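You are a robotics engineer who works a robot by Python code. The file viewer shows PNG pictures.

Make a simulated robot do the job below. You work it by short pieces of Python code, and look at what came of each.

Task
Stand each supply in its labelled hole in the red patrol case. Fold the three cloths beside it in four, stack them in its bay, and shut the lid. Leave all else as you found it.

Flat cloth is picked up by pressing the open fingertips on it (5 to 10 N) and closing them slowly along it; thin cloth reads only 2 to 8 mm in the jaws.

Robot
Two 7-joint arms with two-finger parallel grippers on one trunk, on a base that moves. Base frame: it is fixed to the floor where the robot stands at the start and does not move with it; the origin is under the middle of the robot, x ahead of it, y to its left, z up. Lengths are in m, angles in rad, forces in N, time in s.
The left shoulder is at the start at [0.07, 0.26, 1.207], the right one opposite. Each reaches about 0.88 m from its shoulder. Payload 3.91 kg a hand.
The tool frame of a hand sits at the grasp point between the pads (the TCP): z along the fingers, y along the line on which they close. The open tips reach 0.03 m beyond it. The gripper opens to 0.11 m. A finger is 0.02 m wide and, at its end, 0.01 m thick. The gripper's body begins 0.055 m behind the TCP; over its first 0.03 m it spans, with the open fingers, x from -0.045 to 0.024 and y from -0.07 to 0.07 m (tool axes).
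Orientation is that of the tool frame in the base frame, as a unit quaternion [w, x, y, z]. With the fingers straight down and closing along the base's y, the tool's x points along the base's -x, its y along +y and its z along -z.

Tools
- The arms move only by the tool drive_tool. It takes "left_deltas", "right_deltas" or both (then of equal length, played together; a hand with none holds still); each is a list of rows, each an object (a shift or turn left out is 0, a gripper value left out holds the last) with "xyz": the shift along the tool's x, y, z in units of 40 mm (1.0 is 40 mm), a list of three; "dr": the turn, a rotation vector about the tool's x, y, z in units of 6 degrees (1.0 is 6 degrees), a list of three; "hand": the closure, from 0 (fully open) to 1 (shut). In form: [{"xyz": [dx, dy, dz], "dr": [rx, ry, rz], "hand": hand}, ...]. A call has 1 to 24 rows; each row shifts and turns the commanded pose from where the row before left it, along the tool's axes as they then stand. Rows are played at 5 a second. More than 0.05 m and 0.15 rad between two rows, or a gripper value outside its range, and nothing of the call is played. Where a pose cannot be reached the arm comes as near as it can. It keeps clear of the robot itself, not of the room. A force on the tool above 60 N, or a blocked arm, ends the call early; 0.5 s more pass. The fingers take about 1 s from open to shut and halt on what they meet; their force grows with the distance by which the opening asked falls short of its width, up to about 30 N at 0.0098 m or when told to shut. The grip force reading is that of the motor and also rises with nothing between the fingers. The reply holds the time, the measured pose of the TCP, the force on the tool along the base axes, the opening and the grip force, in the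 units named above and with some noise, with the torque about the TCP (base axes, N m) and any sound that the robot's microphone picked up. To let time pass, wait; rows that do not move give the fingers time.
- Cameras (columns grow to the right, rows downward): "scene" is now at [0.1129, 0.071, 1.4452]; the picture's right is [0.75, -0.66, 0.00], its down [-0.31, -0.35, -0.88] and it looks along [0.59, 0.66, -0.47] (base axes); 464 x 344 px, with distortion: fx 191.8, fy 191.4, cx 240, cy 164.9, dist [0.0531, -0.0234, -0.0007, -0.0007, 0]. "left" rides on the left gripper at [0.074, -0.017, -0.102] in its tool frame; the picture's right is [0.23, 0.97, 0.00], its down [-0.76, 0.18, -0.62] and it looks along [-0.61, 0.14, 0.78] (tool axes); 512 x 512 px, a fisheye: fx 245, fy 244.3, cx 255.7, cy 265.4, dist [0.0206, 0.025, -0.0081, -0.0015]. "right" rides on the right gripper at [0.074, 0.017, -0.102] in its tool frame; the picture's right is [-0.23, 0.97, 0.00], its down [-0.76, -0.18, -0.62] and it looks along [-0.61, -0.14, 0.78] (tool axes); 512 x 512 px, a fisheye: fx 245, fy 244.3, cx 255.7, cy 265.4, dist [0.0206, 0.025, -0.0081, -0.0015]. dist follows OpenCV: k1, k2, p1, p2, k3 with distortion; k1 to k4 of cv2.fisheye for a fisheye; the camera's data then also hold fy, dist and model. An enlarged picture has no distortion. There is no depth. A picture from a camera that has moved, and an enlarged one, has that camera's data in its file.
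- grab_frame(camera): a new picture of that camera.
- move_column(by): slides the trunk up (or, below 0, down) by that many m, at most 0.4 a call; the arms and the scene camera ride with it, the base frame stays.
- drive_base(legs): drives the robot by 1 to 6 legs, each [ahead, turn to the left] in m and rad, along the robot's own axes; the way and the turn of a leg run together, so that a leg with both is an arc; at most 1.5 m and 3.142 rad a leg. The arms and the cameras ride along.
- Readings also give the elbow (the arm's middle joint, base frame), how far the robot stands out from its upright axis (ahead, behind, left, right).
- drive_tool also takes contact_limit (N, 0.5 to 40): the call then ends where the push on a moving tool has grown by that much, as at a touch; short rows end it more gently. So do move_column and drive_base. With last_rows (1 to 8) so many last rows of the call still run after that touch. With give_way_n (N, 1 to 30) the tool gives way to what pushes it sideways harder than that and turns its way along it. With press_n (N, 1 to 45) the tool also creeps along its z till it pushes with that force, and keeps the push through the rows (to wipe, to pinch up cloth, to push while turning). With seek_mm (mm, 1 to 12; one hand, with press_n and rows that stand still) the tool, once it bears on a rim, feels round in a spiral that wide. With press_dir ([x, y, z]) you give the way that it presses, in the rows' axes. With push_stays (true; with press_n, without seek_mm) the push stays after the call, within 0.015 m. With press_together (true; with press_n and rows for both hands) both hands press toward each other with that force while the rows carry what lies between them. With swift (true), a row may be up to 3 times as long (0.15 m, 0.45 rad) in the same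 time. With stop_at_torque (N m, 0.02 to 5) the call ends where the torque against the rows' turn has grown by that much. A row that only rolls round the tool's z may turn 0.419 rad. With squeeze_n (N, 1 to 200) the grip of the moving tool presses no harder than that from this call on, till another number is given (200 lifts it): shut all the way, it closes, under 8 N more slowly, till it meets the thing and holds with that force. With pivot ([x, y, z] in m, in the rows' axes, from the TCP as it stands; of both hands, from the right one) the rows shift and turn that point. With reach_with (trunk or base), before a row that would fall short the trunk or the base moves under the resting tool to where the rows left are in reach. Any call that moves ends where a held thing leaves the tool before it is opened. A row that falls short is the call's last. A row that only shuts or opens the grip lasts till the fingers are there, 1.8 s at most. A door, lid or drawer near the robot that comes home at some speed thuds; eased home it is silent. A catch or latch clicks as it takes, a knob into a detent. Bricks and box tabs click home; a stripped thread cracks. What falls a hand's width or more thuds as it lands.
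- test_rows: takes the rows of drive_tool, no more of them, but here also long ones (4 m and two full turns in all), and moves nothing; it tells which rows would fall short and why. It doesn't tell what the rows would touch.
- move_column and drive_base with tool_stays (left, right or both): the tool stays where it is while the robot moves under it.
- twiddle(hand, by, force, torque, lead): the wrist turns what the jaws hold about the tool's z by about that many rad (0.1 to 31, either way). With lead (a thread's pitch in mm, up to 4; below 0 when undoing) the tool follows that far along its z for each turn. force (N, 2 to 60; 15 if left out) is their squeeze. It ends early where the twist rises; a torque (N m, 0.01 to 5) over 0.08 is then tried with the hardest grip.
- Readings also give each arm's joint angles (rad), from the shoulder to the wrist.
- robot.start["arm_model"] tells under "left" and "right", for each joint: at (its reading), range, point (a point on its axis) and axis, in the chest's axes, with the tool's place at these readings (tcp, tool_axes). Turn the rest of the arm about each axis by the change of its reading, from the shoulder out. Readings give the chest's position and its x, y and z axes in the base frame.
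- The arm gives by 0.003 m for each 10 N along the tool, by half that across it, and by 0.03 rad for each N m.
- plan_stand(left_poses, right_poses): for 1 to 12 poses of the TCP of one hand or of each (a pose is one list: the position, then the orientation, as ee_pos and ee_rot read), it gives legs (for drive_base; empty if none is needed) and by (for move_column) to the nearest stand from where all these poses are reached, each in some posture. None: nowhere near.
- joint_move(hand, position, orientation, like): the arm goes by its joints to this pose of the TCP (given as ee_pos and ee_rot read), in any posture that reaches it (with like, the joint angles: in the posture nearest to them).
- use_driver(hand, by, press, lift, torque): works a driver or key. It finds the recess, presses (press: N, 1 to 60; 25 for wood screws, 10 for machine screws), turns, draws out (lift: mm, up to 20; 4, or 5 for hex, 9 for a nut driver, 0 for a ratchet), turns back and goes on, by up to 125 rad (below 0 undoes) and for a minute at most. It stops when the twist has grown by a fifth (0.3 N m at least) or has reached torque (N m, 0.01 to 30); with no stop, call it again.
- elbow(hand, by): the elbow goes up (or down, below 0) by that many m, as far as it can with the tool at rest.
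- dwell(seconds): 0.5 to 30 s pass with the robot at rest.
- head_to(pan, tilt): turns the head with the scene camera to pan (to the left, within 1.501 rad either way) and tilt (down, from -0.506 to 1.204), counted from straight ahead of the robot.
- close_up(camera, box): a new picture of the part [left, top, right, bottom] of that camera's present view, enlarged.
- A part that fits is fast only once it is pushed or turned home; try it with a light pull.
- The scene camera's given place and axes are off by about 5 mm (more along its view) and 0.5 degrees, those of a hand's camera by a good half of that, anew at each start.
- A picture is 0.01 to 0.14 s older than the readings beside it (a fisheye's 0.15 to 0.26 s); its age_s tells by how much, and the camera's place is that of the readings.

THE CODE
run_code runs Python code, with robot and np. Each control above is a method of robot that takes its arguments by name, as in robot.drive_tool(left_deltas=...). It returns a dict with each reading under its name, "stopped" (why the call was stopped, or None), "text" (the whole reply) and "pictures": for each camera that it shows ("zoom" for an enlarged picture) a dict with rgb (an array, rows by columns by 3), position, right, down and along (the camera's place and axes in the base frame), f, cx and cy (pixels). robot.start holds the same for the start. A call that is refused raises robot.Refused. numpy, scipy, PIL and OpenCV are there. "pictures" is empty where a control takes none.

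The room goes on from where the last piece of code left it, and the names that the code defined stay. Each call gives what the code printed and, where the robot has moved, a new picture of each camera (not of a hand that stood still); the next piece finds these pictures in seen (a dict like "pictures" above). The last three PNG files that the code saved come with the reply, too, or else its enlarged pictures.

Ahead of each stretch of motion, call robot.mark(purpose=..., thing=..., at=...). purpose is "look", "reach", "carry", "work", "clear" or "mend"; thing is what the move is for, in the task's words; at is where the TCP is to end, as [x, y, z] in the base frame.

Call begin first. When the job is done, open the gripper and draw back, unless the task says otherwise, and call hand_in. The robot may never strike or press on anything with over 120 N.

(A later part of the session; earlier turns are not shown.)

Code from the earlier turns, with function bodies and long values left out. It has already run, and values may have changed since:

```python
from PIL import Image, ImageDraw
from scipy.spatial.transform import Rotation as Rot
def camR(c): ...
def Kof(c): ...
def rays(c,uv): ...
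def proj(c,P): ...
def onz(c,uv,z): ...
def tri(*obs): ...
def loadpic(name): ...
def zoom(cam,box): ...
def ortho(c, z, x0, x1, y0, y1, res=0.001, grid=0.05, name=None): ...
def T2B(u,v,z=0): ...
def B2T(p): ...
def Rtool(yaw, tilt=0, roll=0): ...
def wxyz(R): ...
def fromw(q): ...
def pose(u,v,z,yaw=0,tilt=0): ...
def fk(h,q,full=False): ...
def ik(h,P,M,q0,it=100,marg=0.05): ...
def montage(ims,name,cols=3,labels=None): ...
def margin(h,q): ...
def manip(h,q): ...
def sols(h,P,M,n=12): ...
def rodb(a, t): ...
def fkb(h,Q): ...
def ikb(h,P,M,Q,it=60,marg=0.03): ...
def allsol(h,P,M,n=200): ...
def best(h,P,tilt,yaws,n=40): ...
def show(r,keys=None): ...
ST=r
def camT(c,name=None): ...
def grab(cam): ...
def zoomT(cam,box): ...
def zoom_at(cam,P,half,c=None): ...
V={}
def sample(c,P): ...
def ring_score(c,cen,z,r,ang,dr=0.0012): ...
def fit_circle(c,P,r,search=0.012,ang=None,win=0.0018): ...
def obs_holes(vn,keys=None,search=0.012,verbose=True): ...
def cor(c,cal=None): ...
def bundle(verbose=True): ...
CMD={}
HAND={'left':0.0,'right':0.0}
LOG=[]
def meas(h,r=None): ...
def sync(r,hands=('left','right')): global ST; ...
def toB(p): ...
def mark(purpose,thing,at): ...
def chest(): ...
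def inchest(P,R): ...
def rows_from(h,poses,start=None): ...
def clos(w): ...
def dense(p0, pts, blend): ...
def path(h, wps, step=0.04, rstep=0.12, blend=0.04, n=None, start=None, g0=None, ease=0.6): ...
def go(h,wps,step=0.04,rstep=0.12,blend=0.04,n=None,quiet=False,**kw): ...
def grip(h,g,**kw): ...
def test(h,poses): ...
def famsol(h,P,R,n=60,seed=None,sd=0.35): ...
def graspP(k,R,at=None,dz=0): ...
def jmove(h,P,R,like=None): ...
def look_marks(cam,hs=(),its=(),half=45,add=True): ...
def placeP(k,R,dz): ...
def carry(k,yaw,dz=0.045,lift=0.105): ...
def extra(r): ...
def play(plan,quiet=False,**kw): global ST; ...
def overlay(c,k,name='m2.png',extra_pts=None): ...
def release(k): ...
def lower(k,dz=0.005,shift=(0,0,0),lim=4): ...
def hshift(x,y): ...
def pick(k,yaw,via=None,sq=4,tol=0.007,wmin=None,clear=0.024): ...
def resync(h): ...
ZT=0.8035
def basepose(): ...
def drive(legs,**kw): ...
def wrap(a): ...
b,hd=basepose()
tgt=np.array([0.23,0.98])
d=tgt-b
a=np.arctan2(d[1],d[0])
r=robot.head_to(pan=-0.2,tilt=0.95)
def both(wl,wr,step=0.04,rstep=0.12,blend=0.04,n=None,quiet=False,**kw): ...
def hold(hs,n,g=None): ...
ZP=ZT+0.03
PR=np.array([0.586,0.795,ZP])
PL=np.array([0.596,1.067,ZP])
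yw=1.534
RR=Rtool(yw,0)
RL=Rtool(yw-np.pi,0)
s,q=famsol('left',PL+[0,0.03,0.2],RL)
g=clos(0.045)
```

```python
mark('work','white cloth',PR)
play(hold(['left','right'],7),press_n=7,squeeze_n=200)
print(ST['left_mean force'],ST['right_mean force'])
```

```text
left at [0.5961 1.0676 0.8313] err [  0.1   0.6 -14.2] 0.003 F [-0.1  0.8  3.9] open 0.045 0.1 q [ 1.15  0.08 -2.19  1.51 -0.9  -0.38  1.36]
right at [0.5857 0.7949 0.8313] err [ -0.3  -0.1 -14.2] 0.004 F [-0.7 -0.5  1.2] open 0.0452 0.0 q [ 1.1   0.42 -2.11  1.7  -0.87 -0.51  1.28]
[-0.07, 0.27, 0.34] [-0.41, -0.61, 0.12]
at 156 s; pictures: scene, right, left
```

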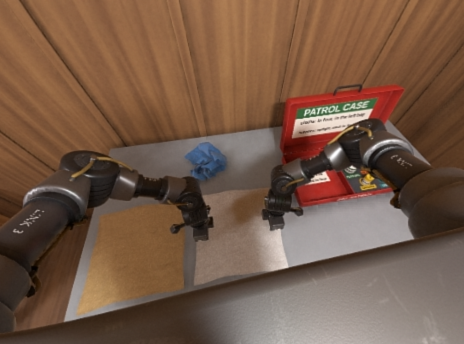

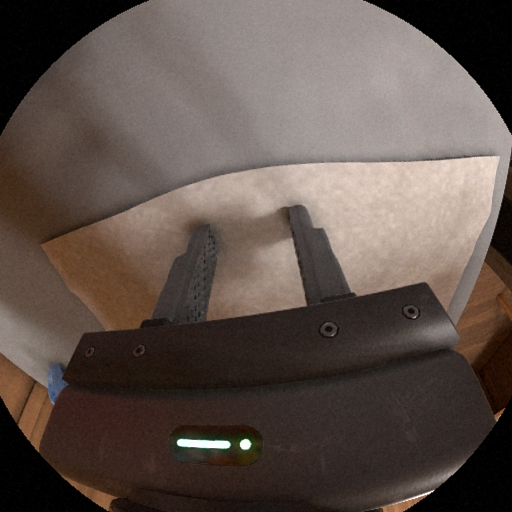

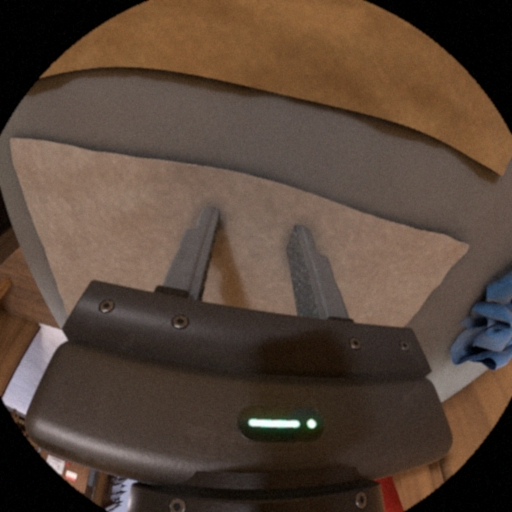

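```python
def pinch(hs,n0=4,nc=8,f=7):
    plan={}
    for h in hs:
        g0=HAND[h]; gs=[g0]*n0+list(np.linspace(g0,1,nc+1)[1:])+[1,1]
        plan[h]=[(CMD[h][0],CMD[h][1],g) for g in gs]
    return play(plan,press_n=f,squeeze_n=200)
pinch(['left','right'])
montage([zoomT('right',[150,110,360,320])['rgb'],zoomT('left',[150,110,360,320])['rgb']],'m1.png',2)
```

```text
left at [0.5952 1.0672 0.8312] err [-0.9 -0.4 -0.1] 0.006 F [0.1 0.5 7.3] open 0.0021 8.4 q [ 1.14  0.09 -2.18  1.51 -0.9  -0.39  1.36]
right at [0.5846 0.7955 0.8311] err [-1.2  0.6 -0.2] 0.007 F [-1.9 -0.6  9.3] open 0.0021 7.6 q [ 1.09  0.42 -2.1   1.7  -0.88 -0.52  1.28]
at 171 s; pictures: scene, right, left, m1.png
```

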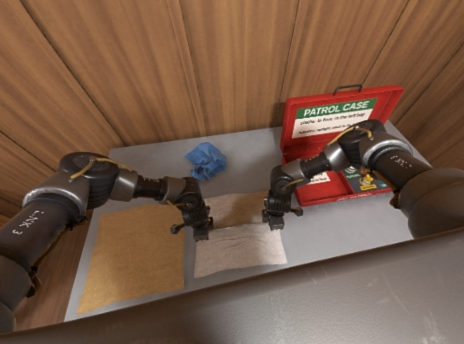

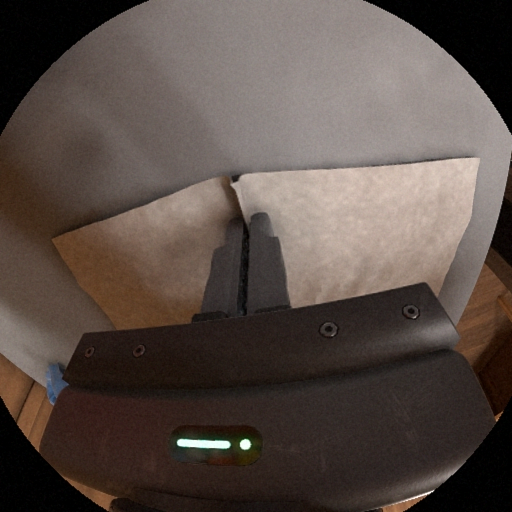

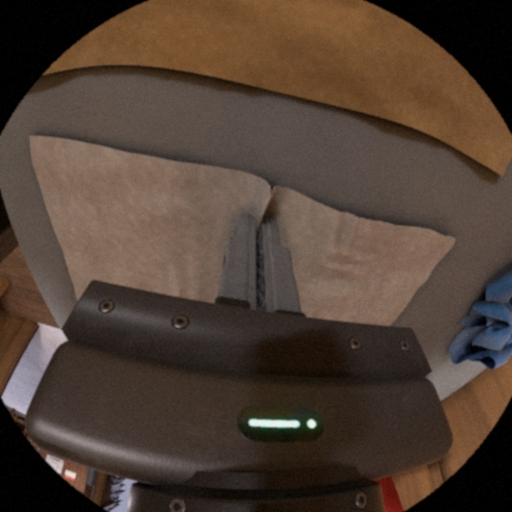

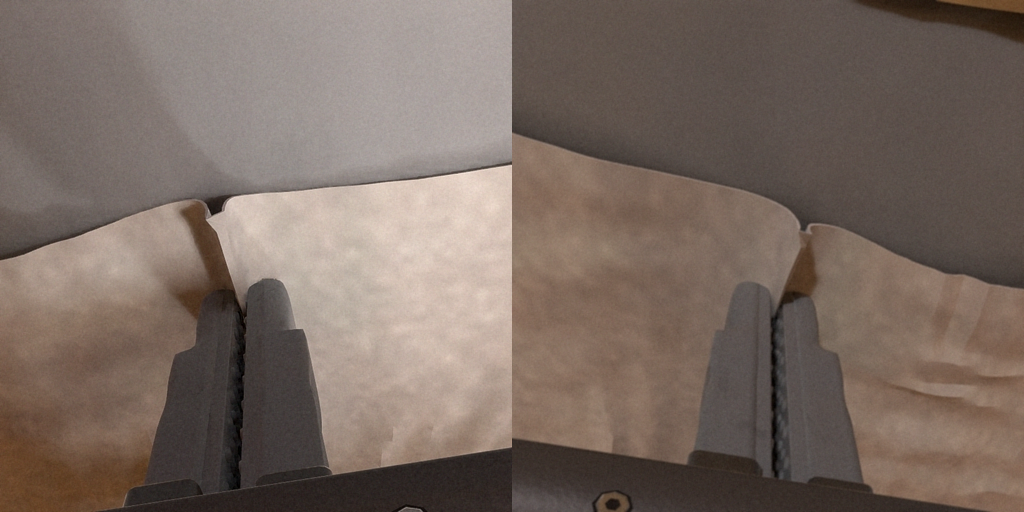

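```python
mark('work','white cloth',PR+[0.14,0,0.17])
pl,pr=CMD['left'][0],CMD['right'][0]
D1=np.array([0.01,0,0.03]); D2=np.array([0.12,0,0.145]); D3=np.array([0.14,0,0.175])
both([(pl+D1,RL),(pl+D2,RL),(pl+D3,RL)],[(pr+D1,RR),(pr+D2,RR),(pr+D3,RR)],step=0.018,blend=0.02)
z=zoom_at('scene',[0.72,0.93,0.9],70)
```

```text
left at [0.7367 1.0672 1.0032] err [ 1.5 -0.  -3. ] 0.006 F [ 0.2 -0.3 -0.3] open 0.0021 8.4 q [ 1.5   0.11 -2.    1.44 -1.13 -0.01  1.28]
right at [0.7267 0.7945 1.0031] err [ 2.1 -1.  -3. ] 0.006 F [-0.8 -0.2 -0.1] open 0.0021 7.1 q [ 1.48  0.44 -1.96  1.67 -1.16 -0.13  1.3 ]
at 174 s; pictures: scene, right, left, 214_zoom.png
```

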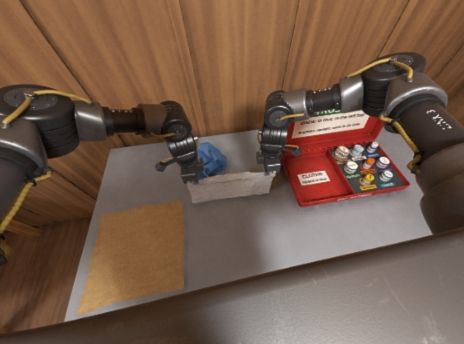

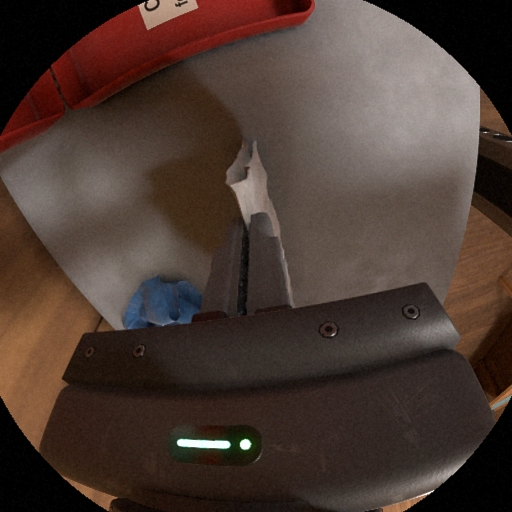

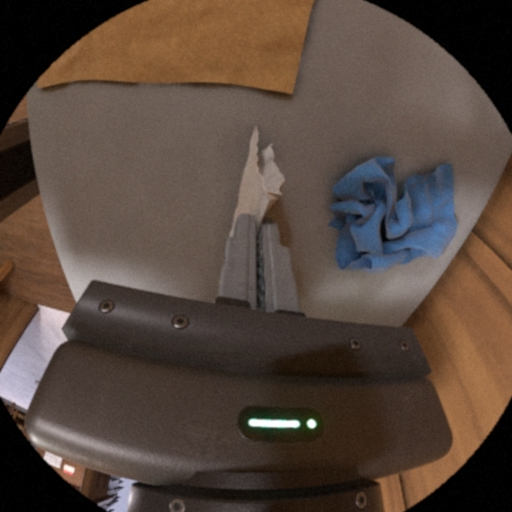

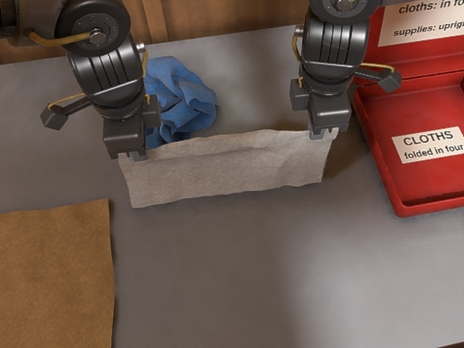

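```python
resync('left'); resync('right')
def tip(h): return CMD[h][0]+CMD[h][1].apply([0,0,0.03])
def attip(t,R): return np.asarray(t)-R.apply([0,0,0.03])
def lean(R,d,ang):
    # lean the fingers toward the horizontal direction d
    d=np.array([d[0],d[1],0.]); d/=np.linalg.norm(d); return Rot.from_rotvec(np.cross([0,0,-1],d)*ang)*R
ZT=0.801
fw=np.array([np.sin(yw),-np.cos(yw),0]); print(fw)
W={}
for h,R in (('left',RL),('right',RR)):
    t=tip(h); W[h]=[]
    for du,z,a in ((-0.05,0.935,0.1),(-0.13,0.86,0.35),(-0.198,0.812,0.5)):
        Q=lean(R,fw,a); W[h].append((attip(np.r_[(t+fw*du)[:2],z],Q),Q))
for h in W: print(test(h,path(h,W[h],0.016,blend=0.03)))
```

```text
[ 0.9993 -0.0368  0.    ]
every row is in reach
every row is in reach
at 175 s; pictures: scene
```

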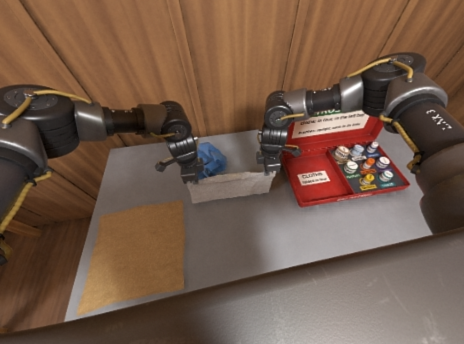

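```python
mark('work','white cloth',W['right'][-1][0])
both(W['left'],W['right'],step=0.016,blend=0.03)
z=zoom_at('scene',[0.62,0.93,0.81],60)
```

```text
left at [0.5245 1.0753 0.8384] err [-0.   0.3  0.1] 0.004 F [ 0.3  0.4 -0.5] open 0.0021 8.4 q [ 0.92  0.08 -2.21  1.8  -1.17 -1.28  1.77]
right at [0.5141 0.8033 0.8384] err [-0.4  1.   0.1] 0.004 F [-1.  -0.6  1.3] open 0.0021 7.4 q [ 0.92  0.32 -2.27  1.94 -0.94 -1.39  1.65]
at 179 s; pictures: scene, right, left, 221_zoom.png
```

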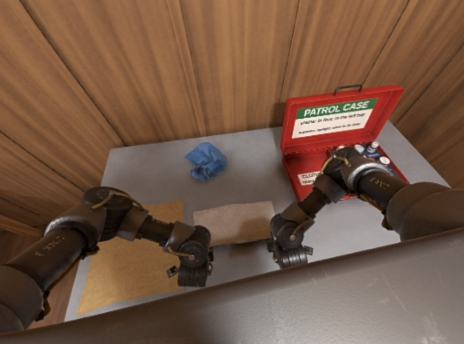

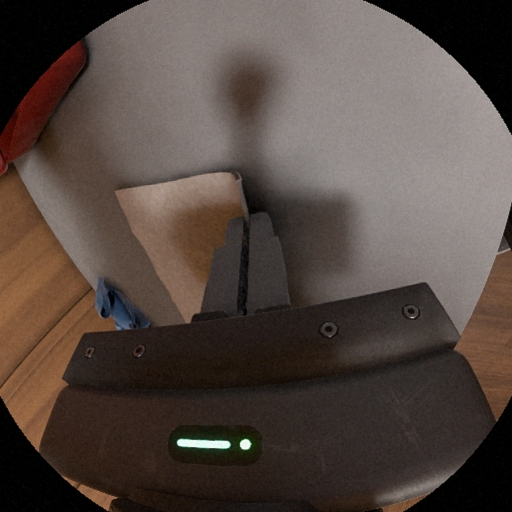

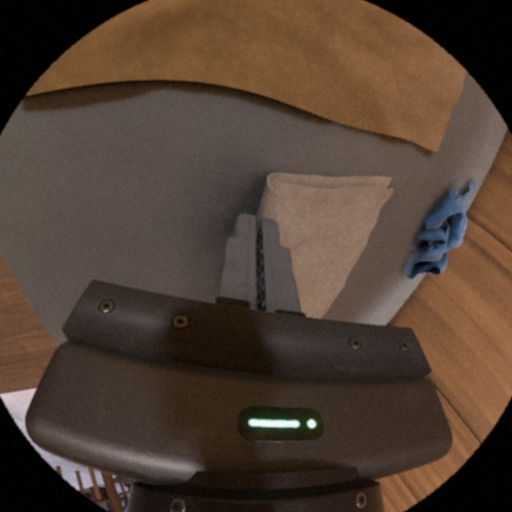

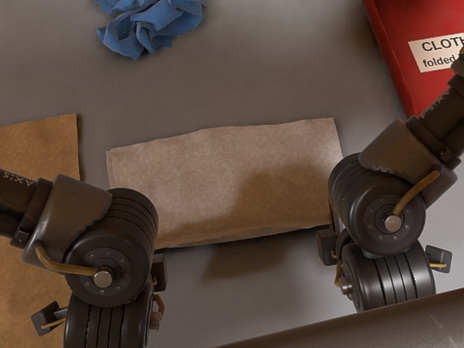

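```python
mark('clear','white cloth',[0.60,0.88,0.97])
play(hold(['left','right'],1,clos(0.018)),quiet=True)
W={}
for h in ('left','right'):
    p,R=CMD[h]; W[h]=[(p+R.apply([0,0,-0.045])+[-0.005,0,0],R,None)]
W['left']+=[(np.array([0.58,1.22,1.0]),Rtool(-1.57,0),clos(0.045))]
W['right']+=[(np.array([0.60,0.86,0.99]),Rtool(2.6,0),clos(0.045))]
both(W['left'],W['right'],step=0.03,blend=0.03)
V['a']=zoom_at('scene',[0.62,0.93,0.81],55); V['b']=zoom_at('left',[0.62,0.93,0.81],110); V['c']=zoom_at('right',[0.62,0.93,0.81],150)
montage([ortho(cor(V[k]),ZT+0.004,0.45,0.75,0.72,1.15,res=0.0007) for k in 'abc'],'m1.png',2)
```

```text
left at [0.5633 1.19   0.9747] err [-16.7 -30.  -25.3] 0.104 F [-0.3  0.   0.1] open 0.0422 0.1 q [-0.11  0.04 -0.22  2.23 -0.01 -2.01 -1.38]
right at [0.5816 0.85   0.9709] err [-18.4 -10.  -19.1] 0.191 F [-1.4 -0.7 -0.2] open 0.0422 0.1 q [-0.04  0.01 -0.4   2.13 -0.01 -2.01 -1.99]
  >> ['left hand out of reach, approached as far as the arm can: row 11 (row 11: joint 6 at its end (1 is at the shoulder); short by 0.017 m and 0.035 rad)', 'right hand out of reach, approached as far as the arm can: row 11 (row 11: joint 6 at its end (1 is at the shoulder); short by 0.008 m and 0.052 rad)']
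STOP None
at 183 s; pictures: scene, right, left, m1.png
```

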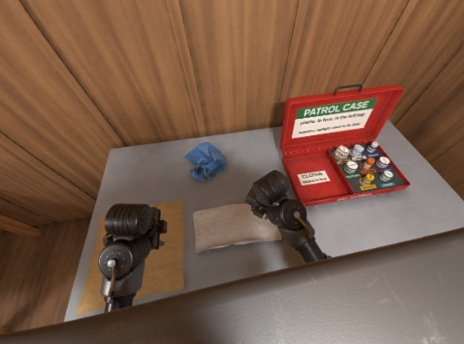

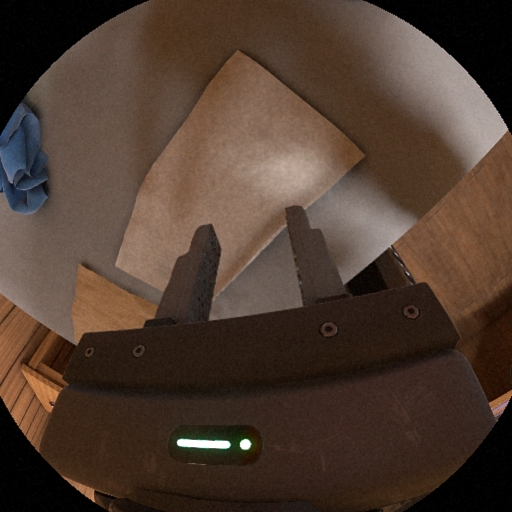

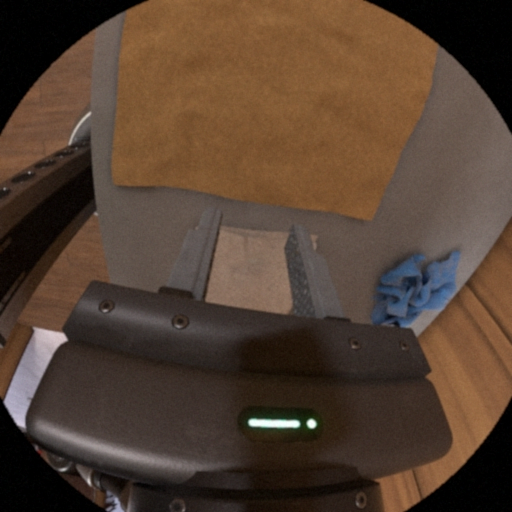

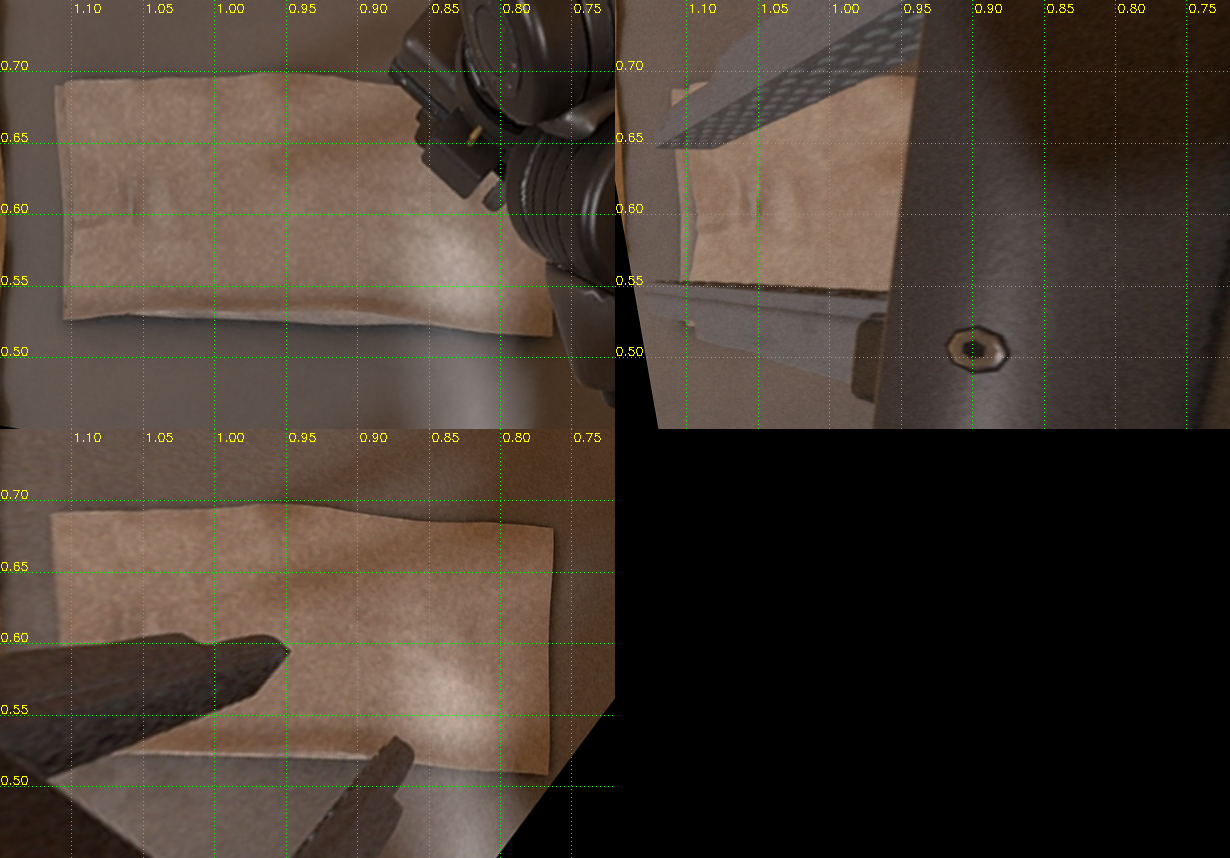

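```python
HAND['left']=HAND['right']=clos(0.0422)
PC=np.array([0.607,0.934,0.834]); RC=Rtool(yw+np.pi/2,0)
seed=np.array([1.3,0.1,-2.1,1.7,-1.0,-0.4,0.0])
s,q=famsol('right',PC+[0,0,0.09],RC,seed=seed); print(s,q)
mark('reach','white cloth',PC)
jmove('right',PC+[0,0,0.09],RC,q)
ps=path('right',[(PC+[0,0,0.003],RC,clos(0.048))],step=0.025); print(test('right',ps))
play({'right':ps})
pinch(['right'],n0=5,nc=4,f=8)
z=zoomT('right',[130,90,380,330])
```

```text
0.43090008314295747 [ 1.3461  0.0378 -2.1338  1.7212 -1.0352 -0.3035  0.1582]
right at [0.6079 0.9337 0.9237] err [ 0.9 -0.3 -0.3] q [1.33, 0.056, -2.105, 1.721, -1.056, -0.316, 0.14] t 186.7 None
every row is in reach
right at [0.6066 0.9343 0.8369] err [-0.4  0.3 -0.1] 0.002 F [-0.8 -0.4  0.2] open 0.049 0.0 q [ 1.16  0.02 -2.18  1.46 -0.92 -0.35 -0.06]
right at [0.6068 0.935  0.8314] err [-0.2  1.  -5.6] 0.006 F [-0.5  0.   8.4] open 0.0019 29.7 q [ 1.15  0.02 -2.18  1.44 -0.91 -0.34 -0.08]
at 192 s; pictures: scene, right, 236_zoom.png
```

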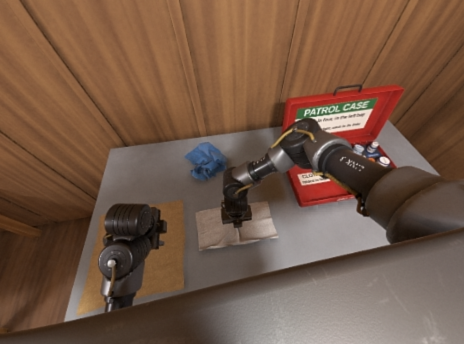

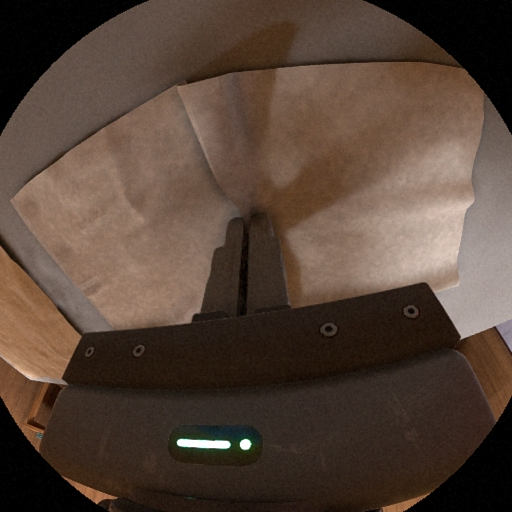

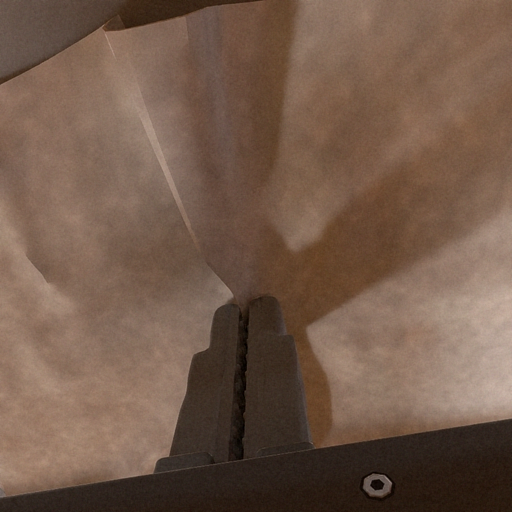

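```python
V['a']=zoom_at('scene',[0.61,0.93,0.81],42); V['b']=zoom_at('left',[0.61,1.05,0.81],50)
ortho(cor(V['a']),ZT+0.004,0.48,0.73,0.73,1.14,res=0.0005,name='m1.png'); Image.fromarray(V['b']['rgb']).save('m2.png')
```

```text
at 192 s; pictures: m1.png, m2.png
```

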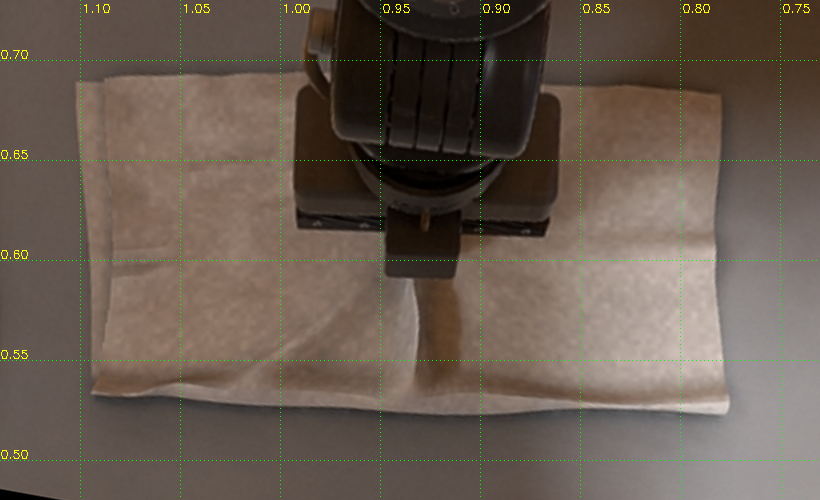

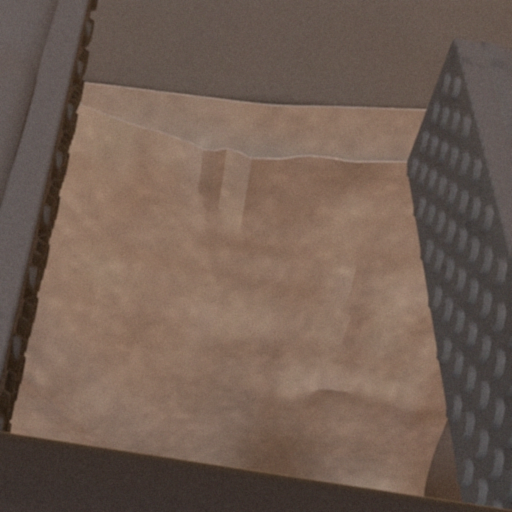

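```python
CMD['right']=(CMD['right'][0]-[0,0,0.0025],RC)
mark('carry','white cloth',[0.70,0.533,0.845])
go('right',[(CMD['right'][0]+[0,0,0.06],RC)],step=0.018)
montage([zoom_at('scene',[0.61,0.93,0.83],42)['rgb'],zoom_at('left',[0.61,0.97,0.83],70)['rgb'],zoomT('right',[100,20,420,330])['rgb']],'m1.png')
```

```text
right at [0.6072 0.9341 0.8888] err [ 0.4 -0.9 -0.1] 0.006 F [-0.7 -0.6 -0.2] open 0.0019 29.8 q [ 1.25  0.05 -2.11  1.62 -1.02 -0.34  0.05]
at 194 s; pictures: scene, right, m1.png
```

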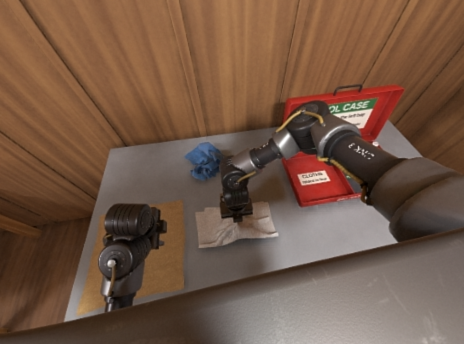

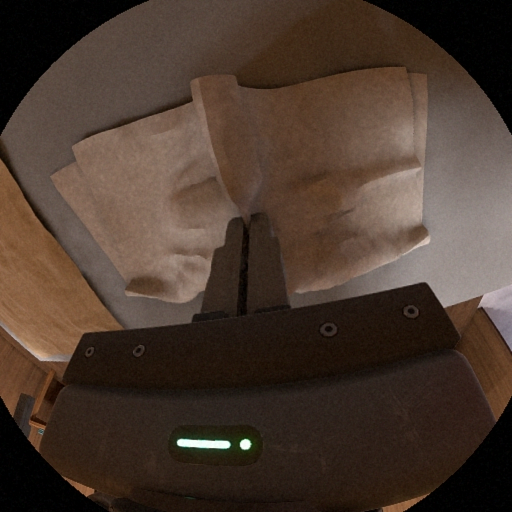

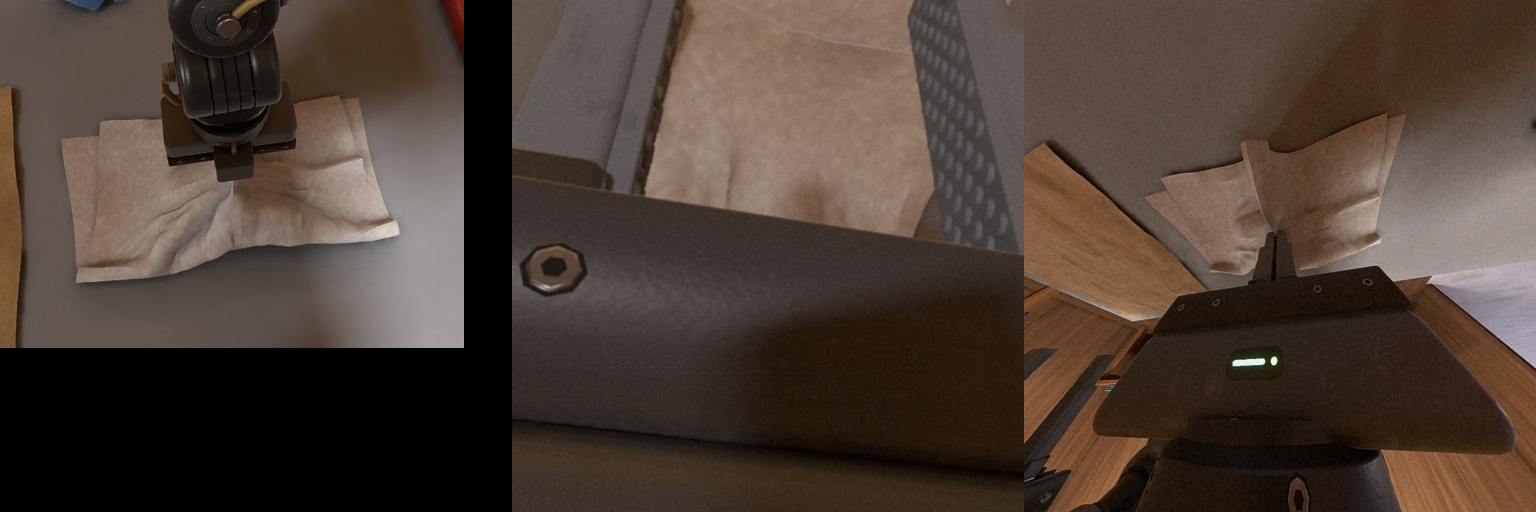

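```python
V['a2']=zoom_at('scene',[0.61,0.93,0.81],42); V['c2']=zoom_at('right',[0.65,0.93,0.81],200)
montage([ortho(cor(V[k]),ZT+0.004,0.48,0.73,0.73,1.14,res=0.0005) for k in ('a','a2','c2')],'m1.png',1)
z=zoomT('right',[160,50,310,200])
```

```text
at 194 s; pictures: m1.png
```

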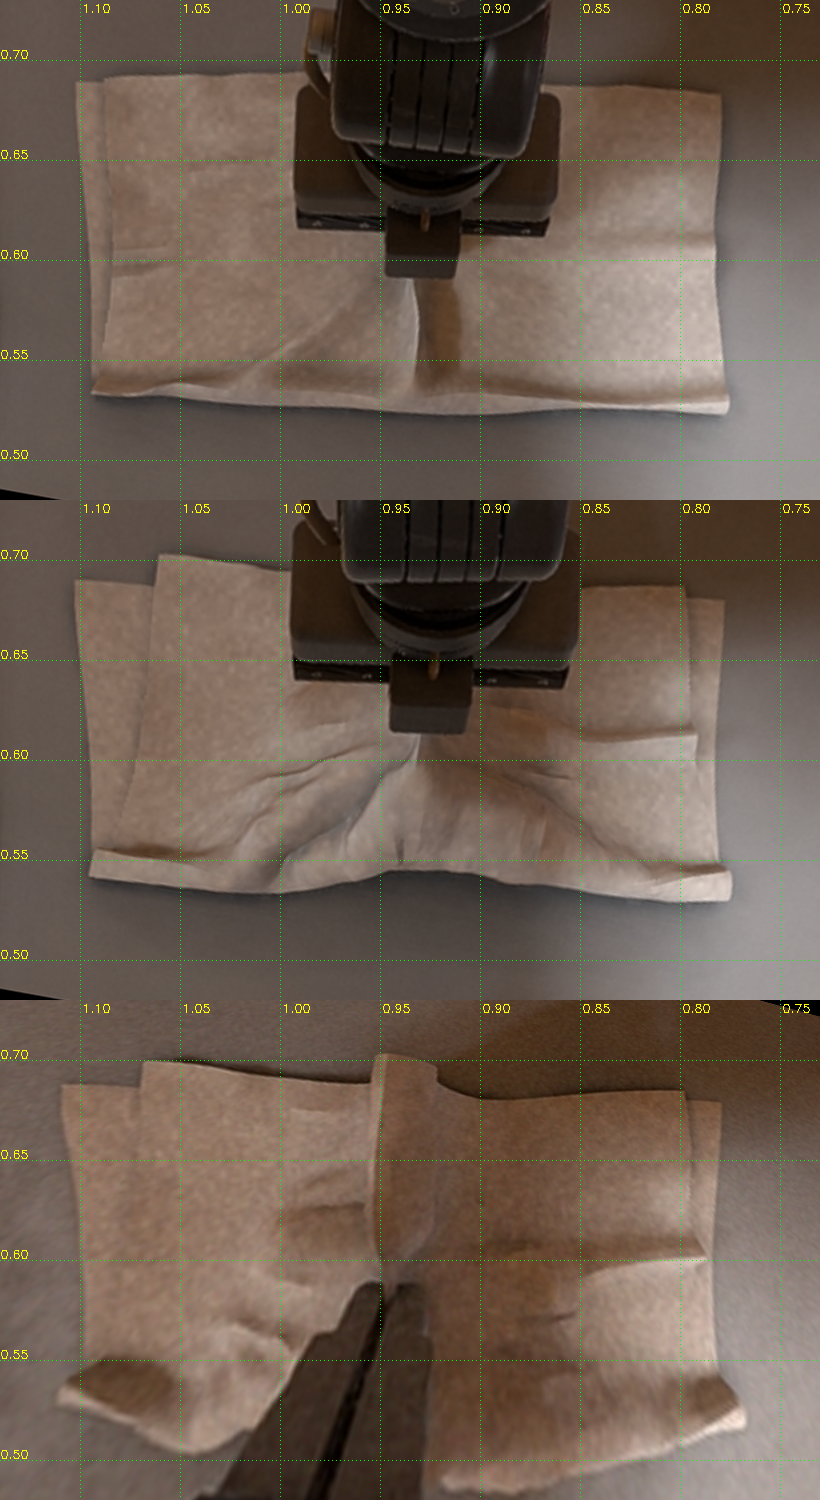

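```python
mark('mend','white cloth',PC+[0,0,0.006])
go('right',[(np.r_[CMD['right'][0][:2],0.838],RC)],step=0.018,quiet=True)
grip('right',clos(0.04),quiet=True)
go('right',[(CMD['right'][0]+[0,0,0.05],RC),(np.array([0.62,0.82,0.93]),Rtool(2.2,0))],step=0.035)
V['a']=zoom_at('scene',[0.61,0.93,0.81],42); V['c']=zoom_at('right',[0.61,0.93,0.81],200)
montage([ortho(cor(V[k]),ZT+0.004,0.48,0.73,0.73,1.14,res=0.0005) for k in ('a','c')],'m1.png',1)
```

```text
right at [0.6207 0.8188 0.9294] err [ 0.7 -1.2 -0.6] 0.006 F [-0.8 -0.2 -0.1] open 0.0399 0.1 q [ 1.29  0.4  -2.    1.87 -1.11 -0.4   0.82]
at 199 s; pictures: scene, right, m1.png
```

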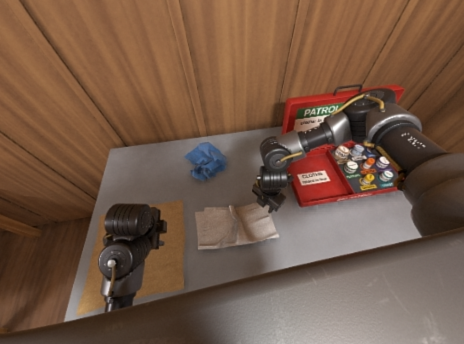

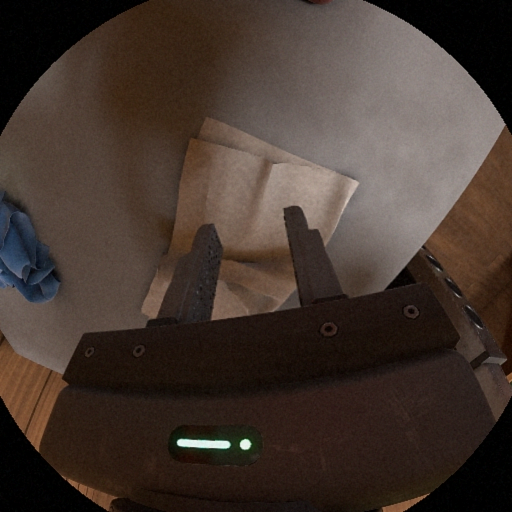

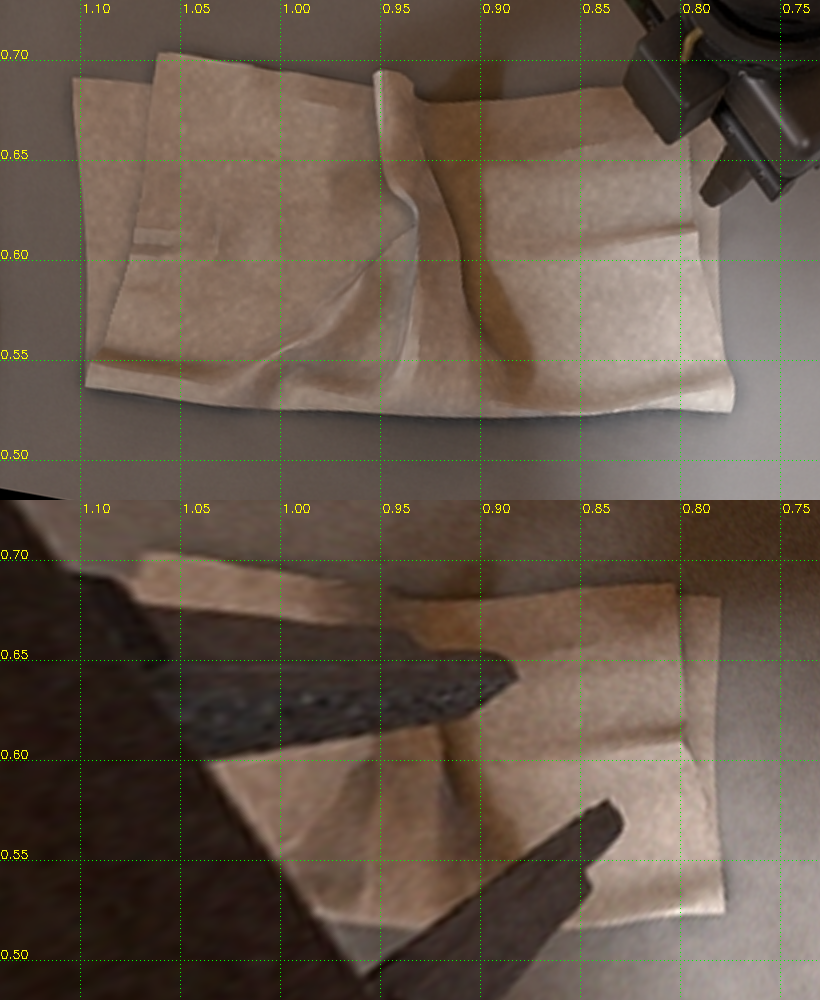

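```python
RR=Rtool(yw,0); RL=Rtool(yw-np.pi,0)
PR=np.array([0.527,0.808,0.834]); PL=np.array([0.537,1.066,0.834]); g=clos(0.04)
mark('mend','white cloth',PL)
s,q=famsol('left',PL+[0.03,0.02,0.09],RL); print(s,q)
jmove('left',PL+[0.03,0.02,0.09],RL,q)
wl=[(PL+[0,0,0.04],RL,g),(PL,RL,g)]; wr=[(PR+[0,0,0.04],RR,g),(PR,RR,g)]
print(test('left',path('left',wl)),test('right',path('right',wr)))
both(wl,wr,step=0.025,blend=0.02)
montage([zoomT('right',[150,110,360,320])['rgb'],zoomT('left',[150,110,360,320])['rgb']],'m1.png',2)
```

```text
0.4039163637181318 [ 1.3292  0.1476 -2.1617  1.9097 -1.0421 -0.4256  1.6546]
left at [0.5669 1.0864 0.9236] err [-0.1  0.4 -0.4] q [1.304, 0.168, -2.122, 1.908, -1.075, -0.442, 1.634] t 202.6 None
every row is in reach every row is in reach
left at [0.5371 1.0665 0.8339] err [ 0.1  0.5 -0.1] 0.008 F [ 0.1 -0.1 -0.1] open 0.0422 0.0 q [ 1.1   0.1  -2.18  1.67 -0.95 -0.53  1.48]
right at [0.5273 0.8068 0.8335] err [ 0.3 -1.2 -0.5] 0.002 F [-0.8 -0.6  0.4] open 0.0399 0.2 q [ 0.98  0.43 -2.03  1.83 -0.98 -0.68  1.37]
at 205 s; pictures: scene, right, left, m1.png
```

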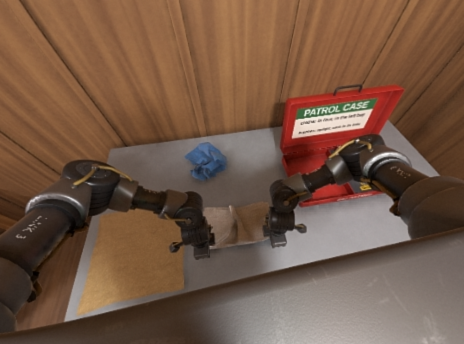

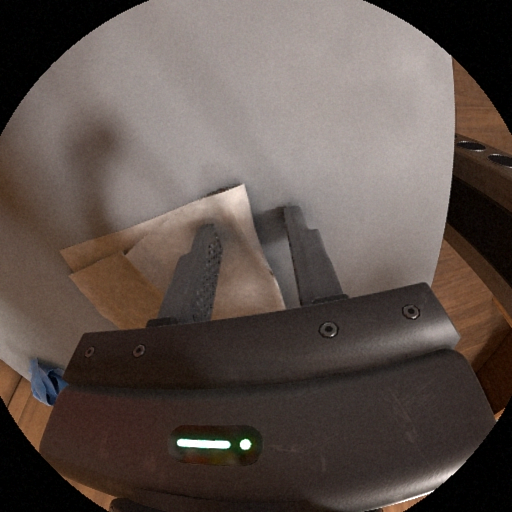

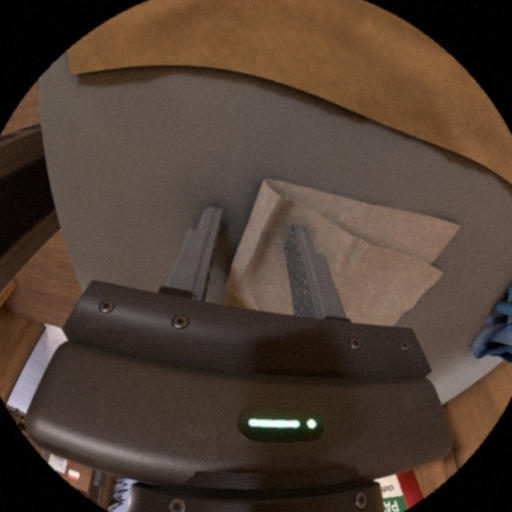

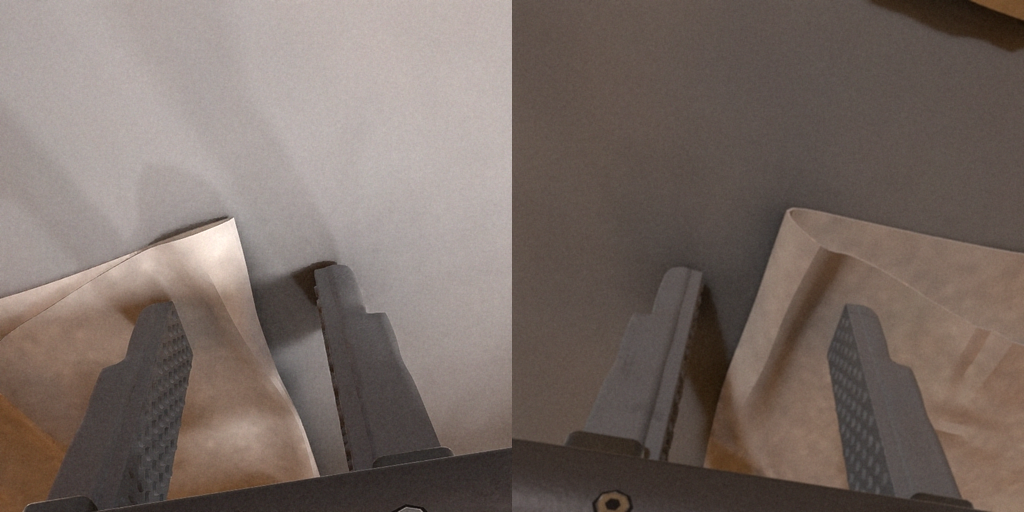

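```python
def scoop(dirs,n0=3,nc=8,f=6):
    # dirs: {hand: unit vector toward the finger that stays put}
    plan={}
    for h,d in dirs.items():
        w=ST[h+'_opening']; p,R=CMD[h]; ps=[(p,R,clos(w))]*n0
        for t in np.linspace(0,1,nc+1)[1:]: ps.append((p+np.asarray(d)*(w-0.003)/2*t,R,1.0 if t==1 else clos(w*(1-t))))
        ps+=[ps[-1]]*2; plan[h]=ps
    return play(plan,press_n=f,squeeze_n=200)
scoop({'left':fw,'right':fw})
montage([zoomT('right',[150,110,360,320])['rgb'],zoomT('left',[150,110,360,320])['rgb']],'m1.png',2)
```

```text
left at [0.5562 1.0644 0.8316] err [-0.4 -0.9 -2.4] 0.003 F [-1.5 -0.2  7.9] open 0.0021 23.1 q [ 1.1   0.09 -2.17  1.61 -0.94 -0.49  1.44]
right at [0.5448 0.8062 0.8317] err [-0.6 -1.1 -2.3] 0.002 F [-2.  -0.1  4.8] open 0.0019 29.9 q [ 1.    0.43 -2.01  1.78 -0.97 -0.65  1.33]
at 208 s; pictures: scene, right, left, m1.png
```

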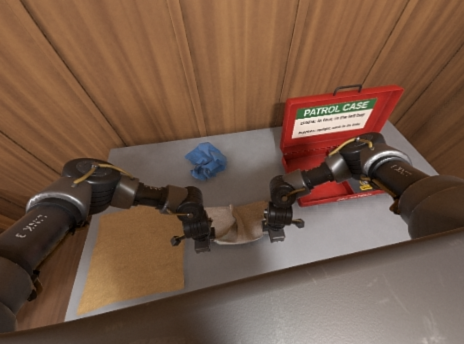

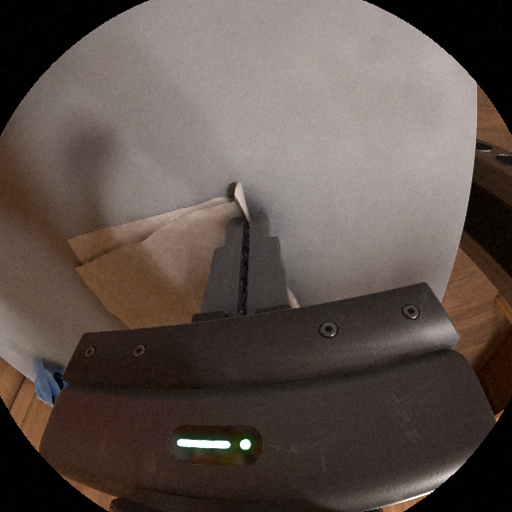

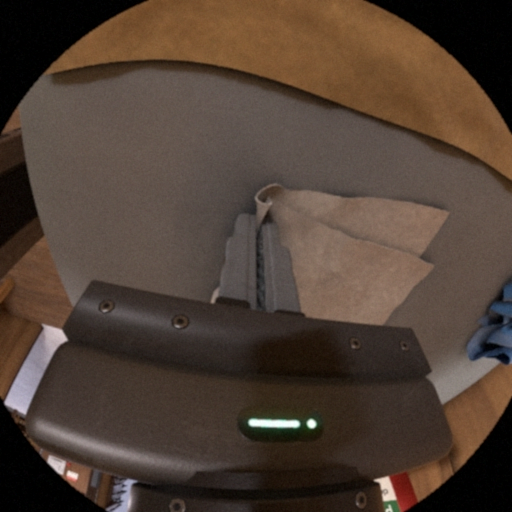

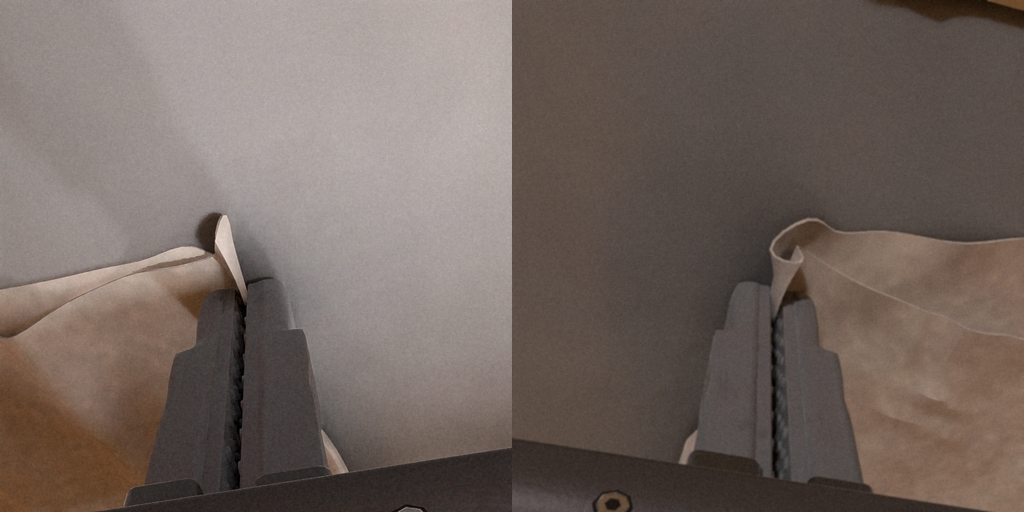

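```python
lat=np.array([np.cos(yw),np.sin(yw),0])
pl,pr=CMD['left'][0],CMD['right'][0]
D=[np.array([0.01,0,0.03]),np.array([0.13,0,0.14]),np.array([0.19,0,0.18])]; sp=[0.003,0.008,0.009]
mark('mend','white cloth',pr+D[-1])
both([(pl+d+lat*s,RL) for d,s in zip(D,sp)],[(pr+d-lat*s,RR) for d,s in zip(D,sp)],step=0.018,blend=0.02)
resync('left'); resync('right')
z=zoom_at('scene',[0.73,0.93,0.9],60)
```

```text
left at [0.7479 1.0741 1.0097] err [ 1.4  0.7 -1.9] 0.003 F [-0.5 -3.7 -0.4] open 0.0021 22.7 q [ 1.51  0.12 -2.    1.42 -1.13  0.01  1.25]
right at [0.7361 0.7979 1.0105] err [ 1.6  0.6 -1.2] 0.002 F [-0.6  3.   0. ] open 0.0019 30.0 q [ 1.42  0.44 -1.82  1.62 -1.26 -0.15  1.24]
at 212 s; pictures: scene, right, left, 275_zoom.png
```

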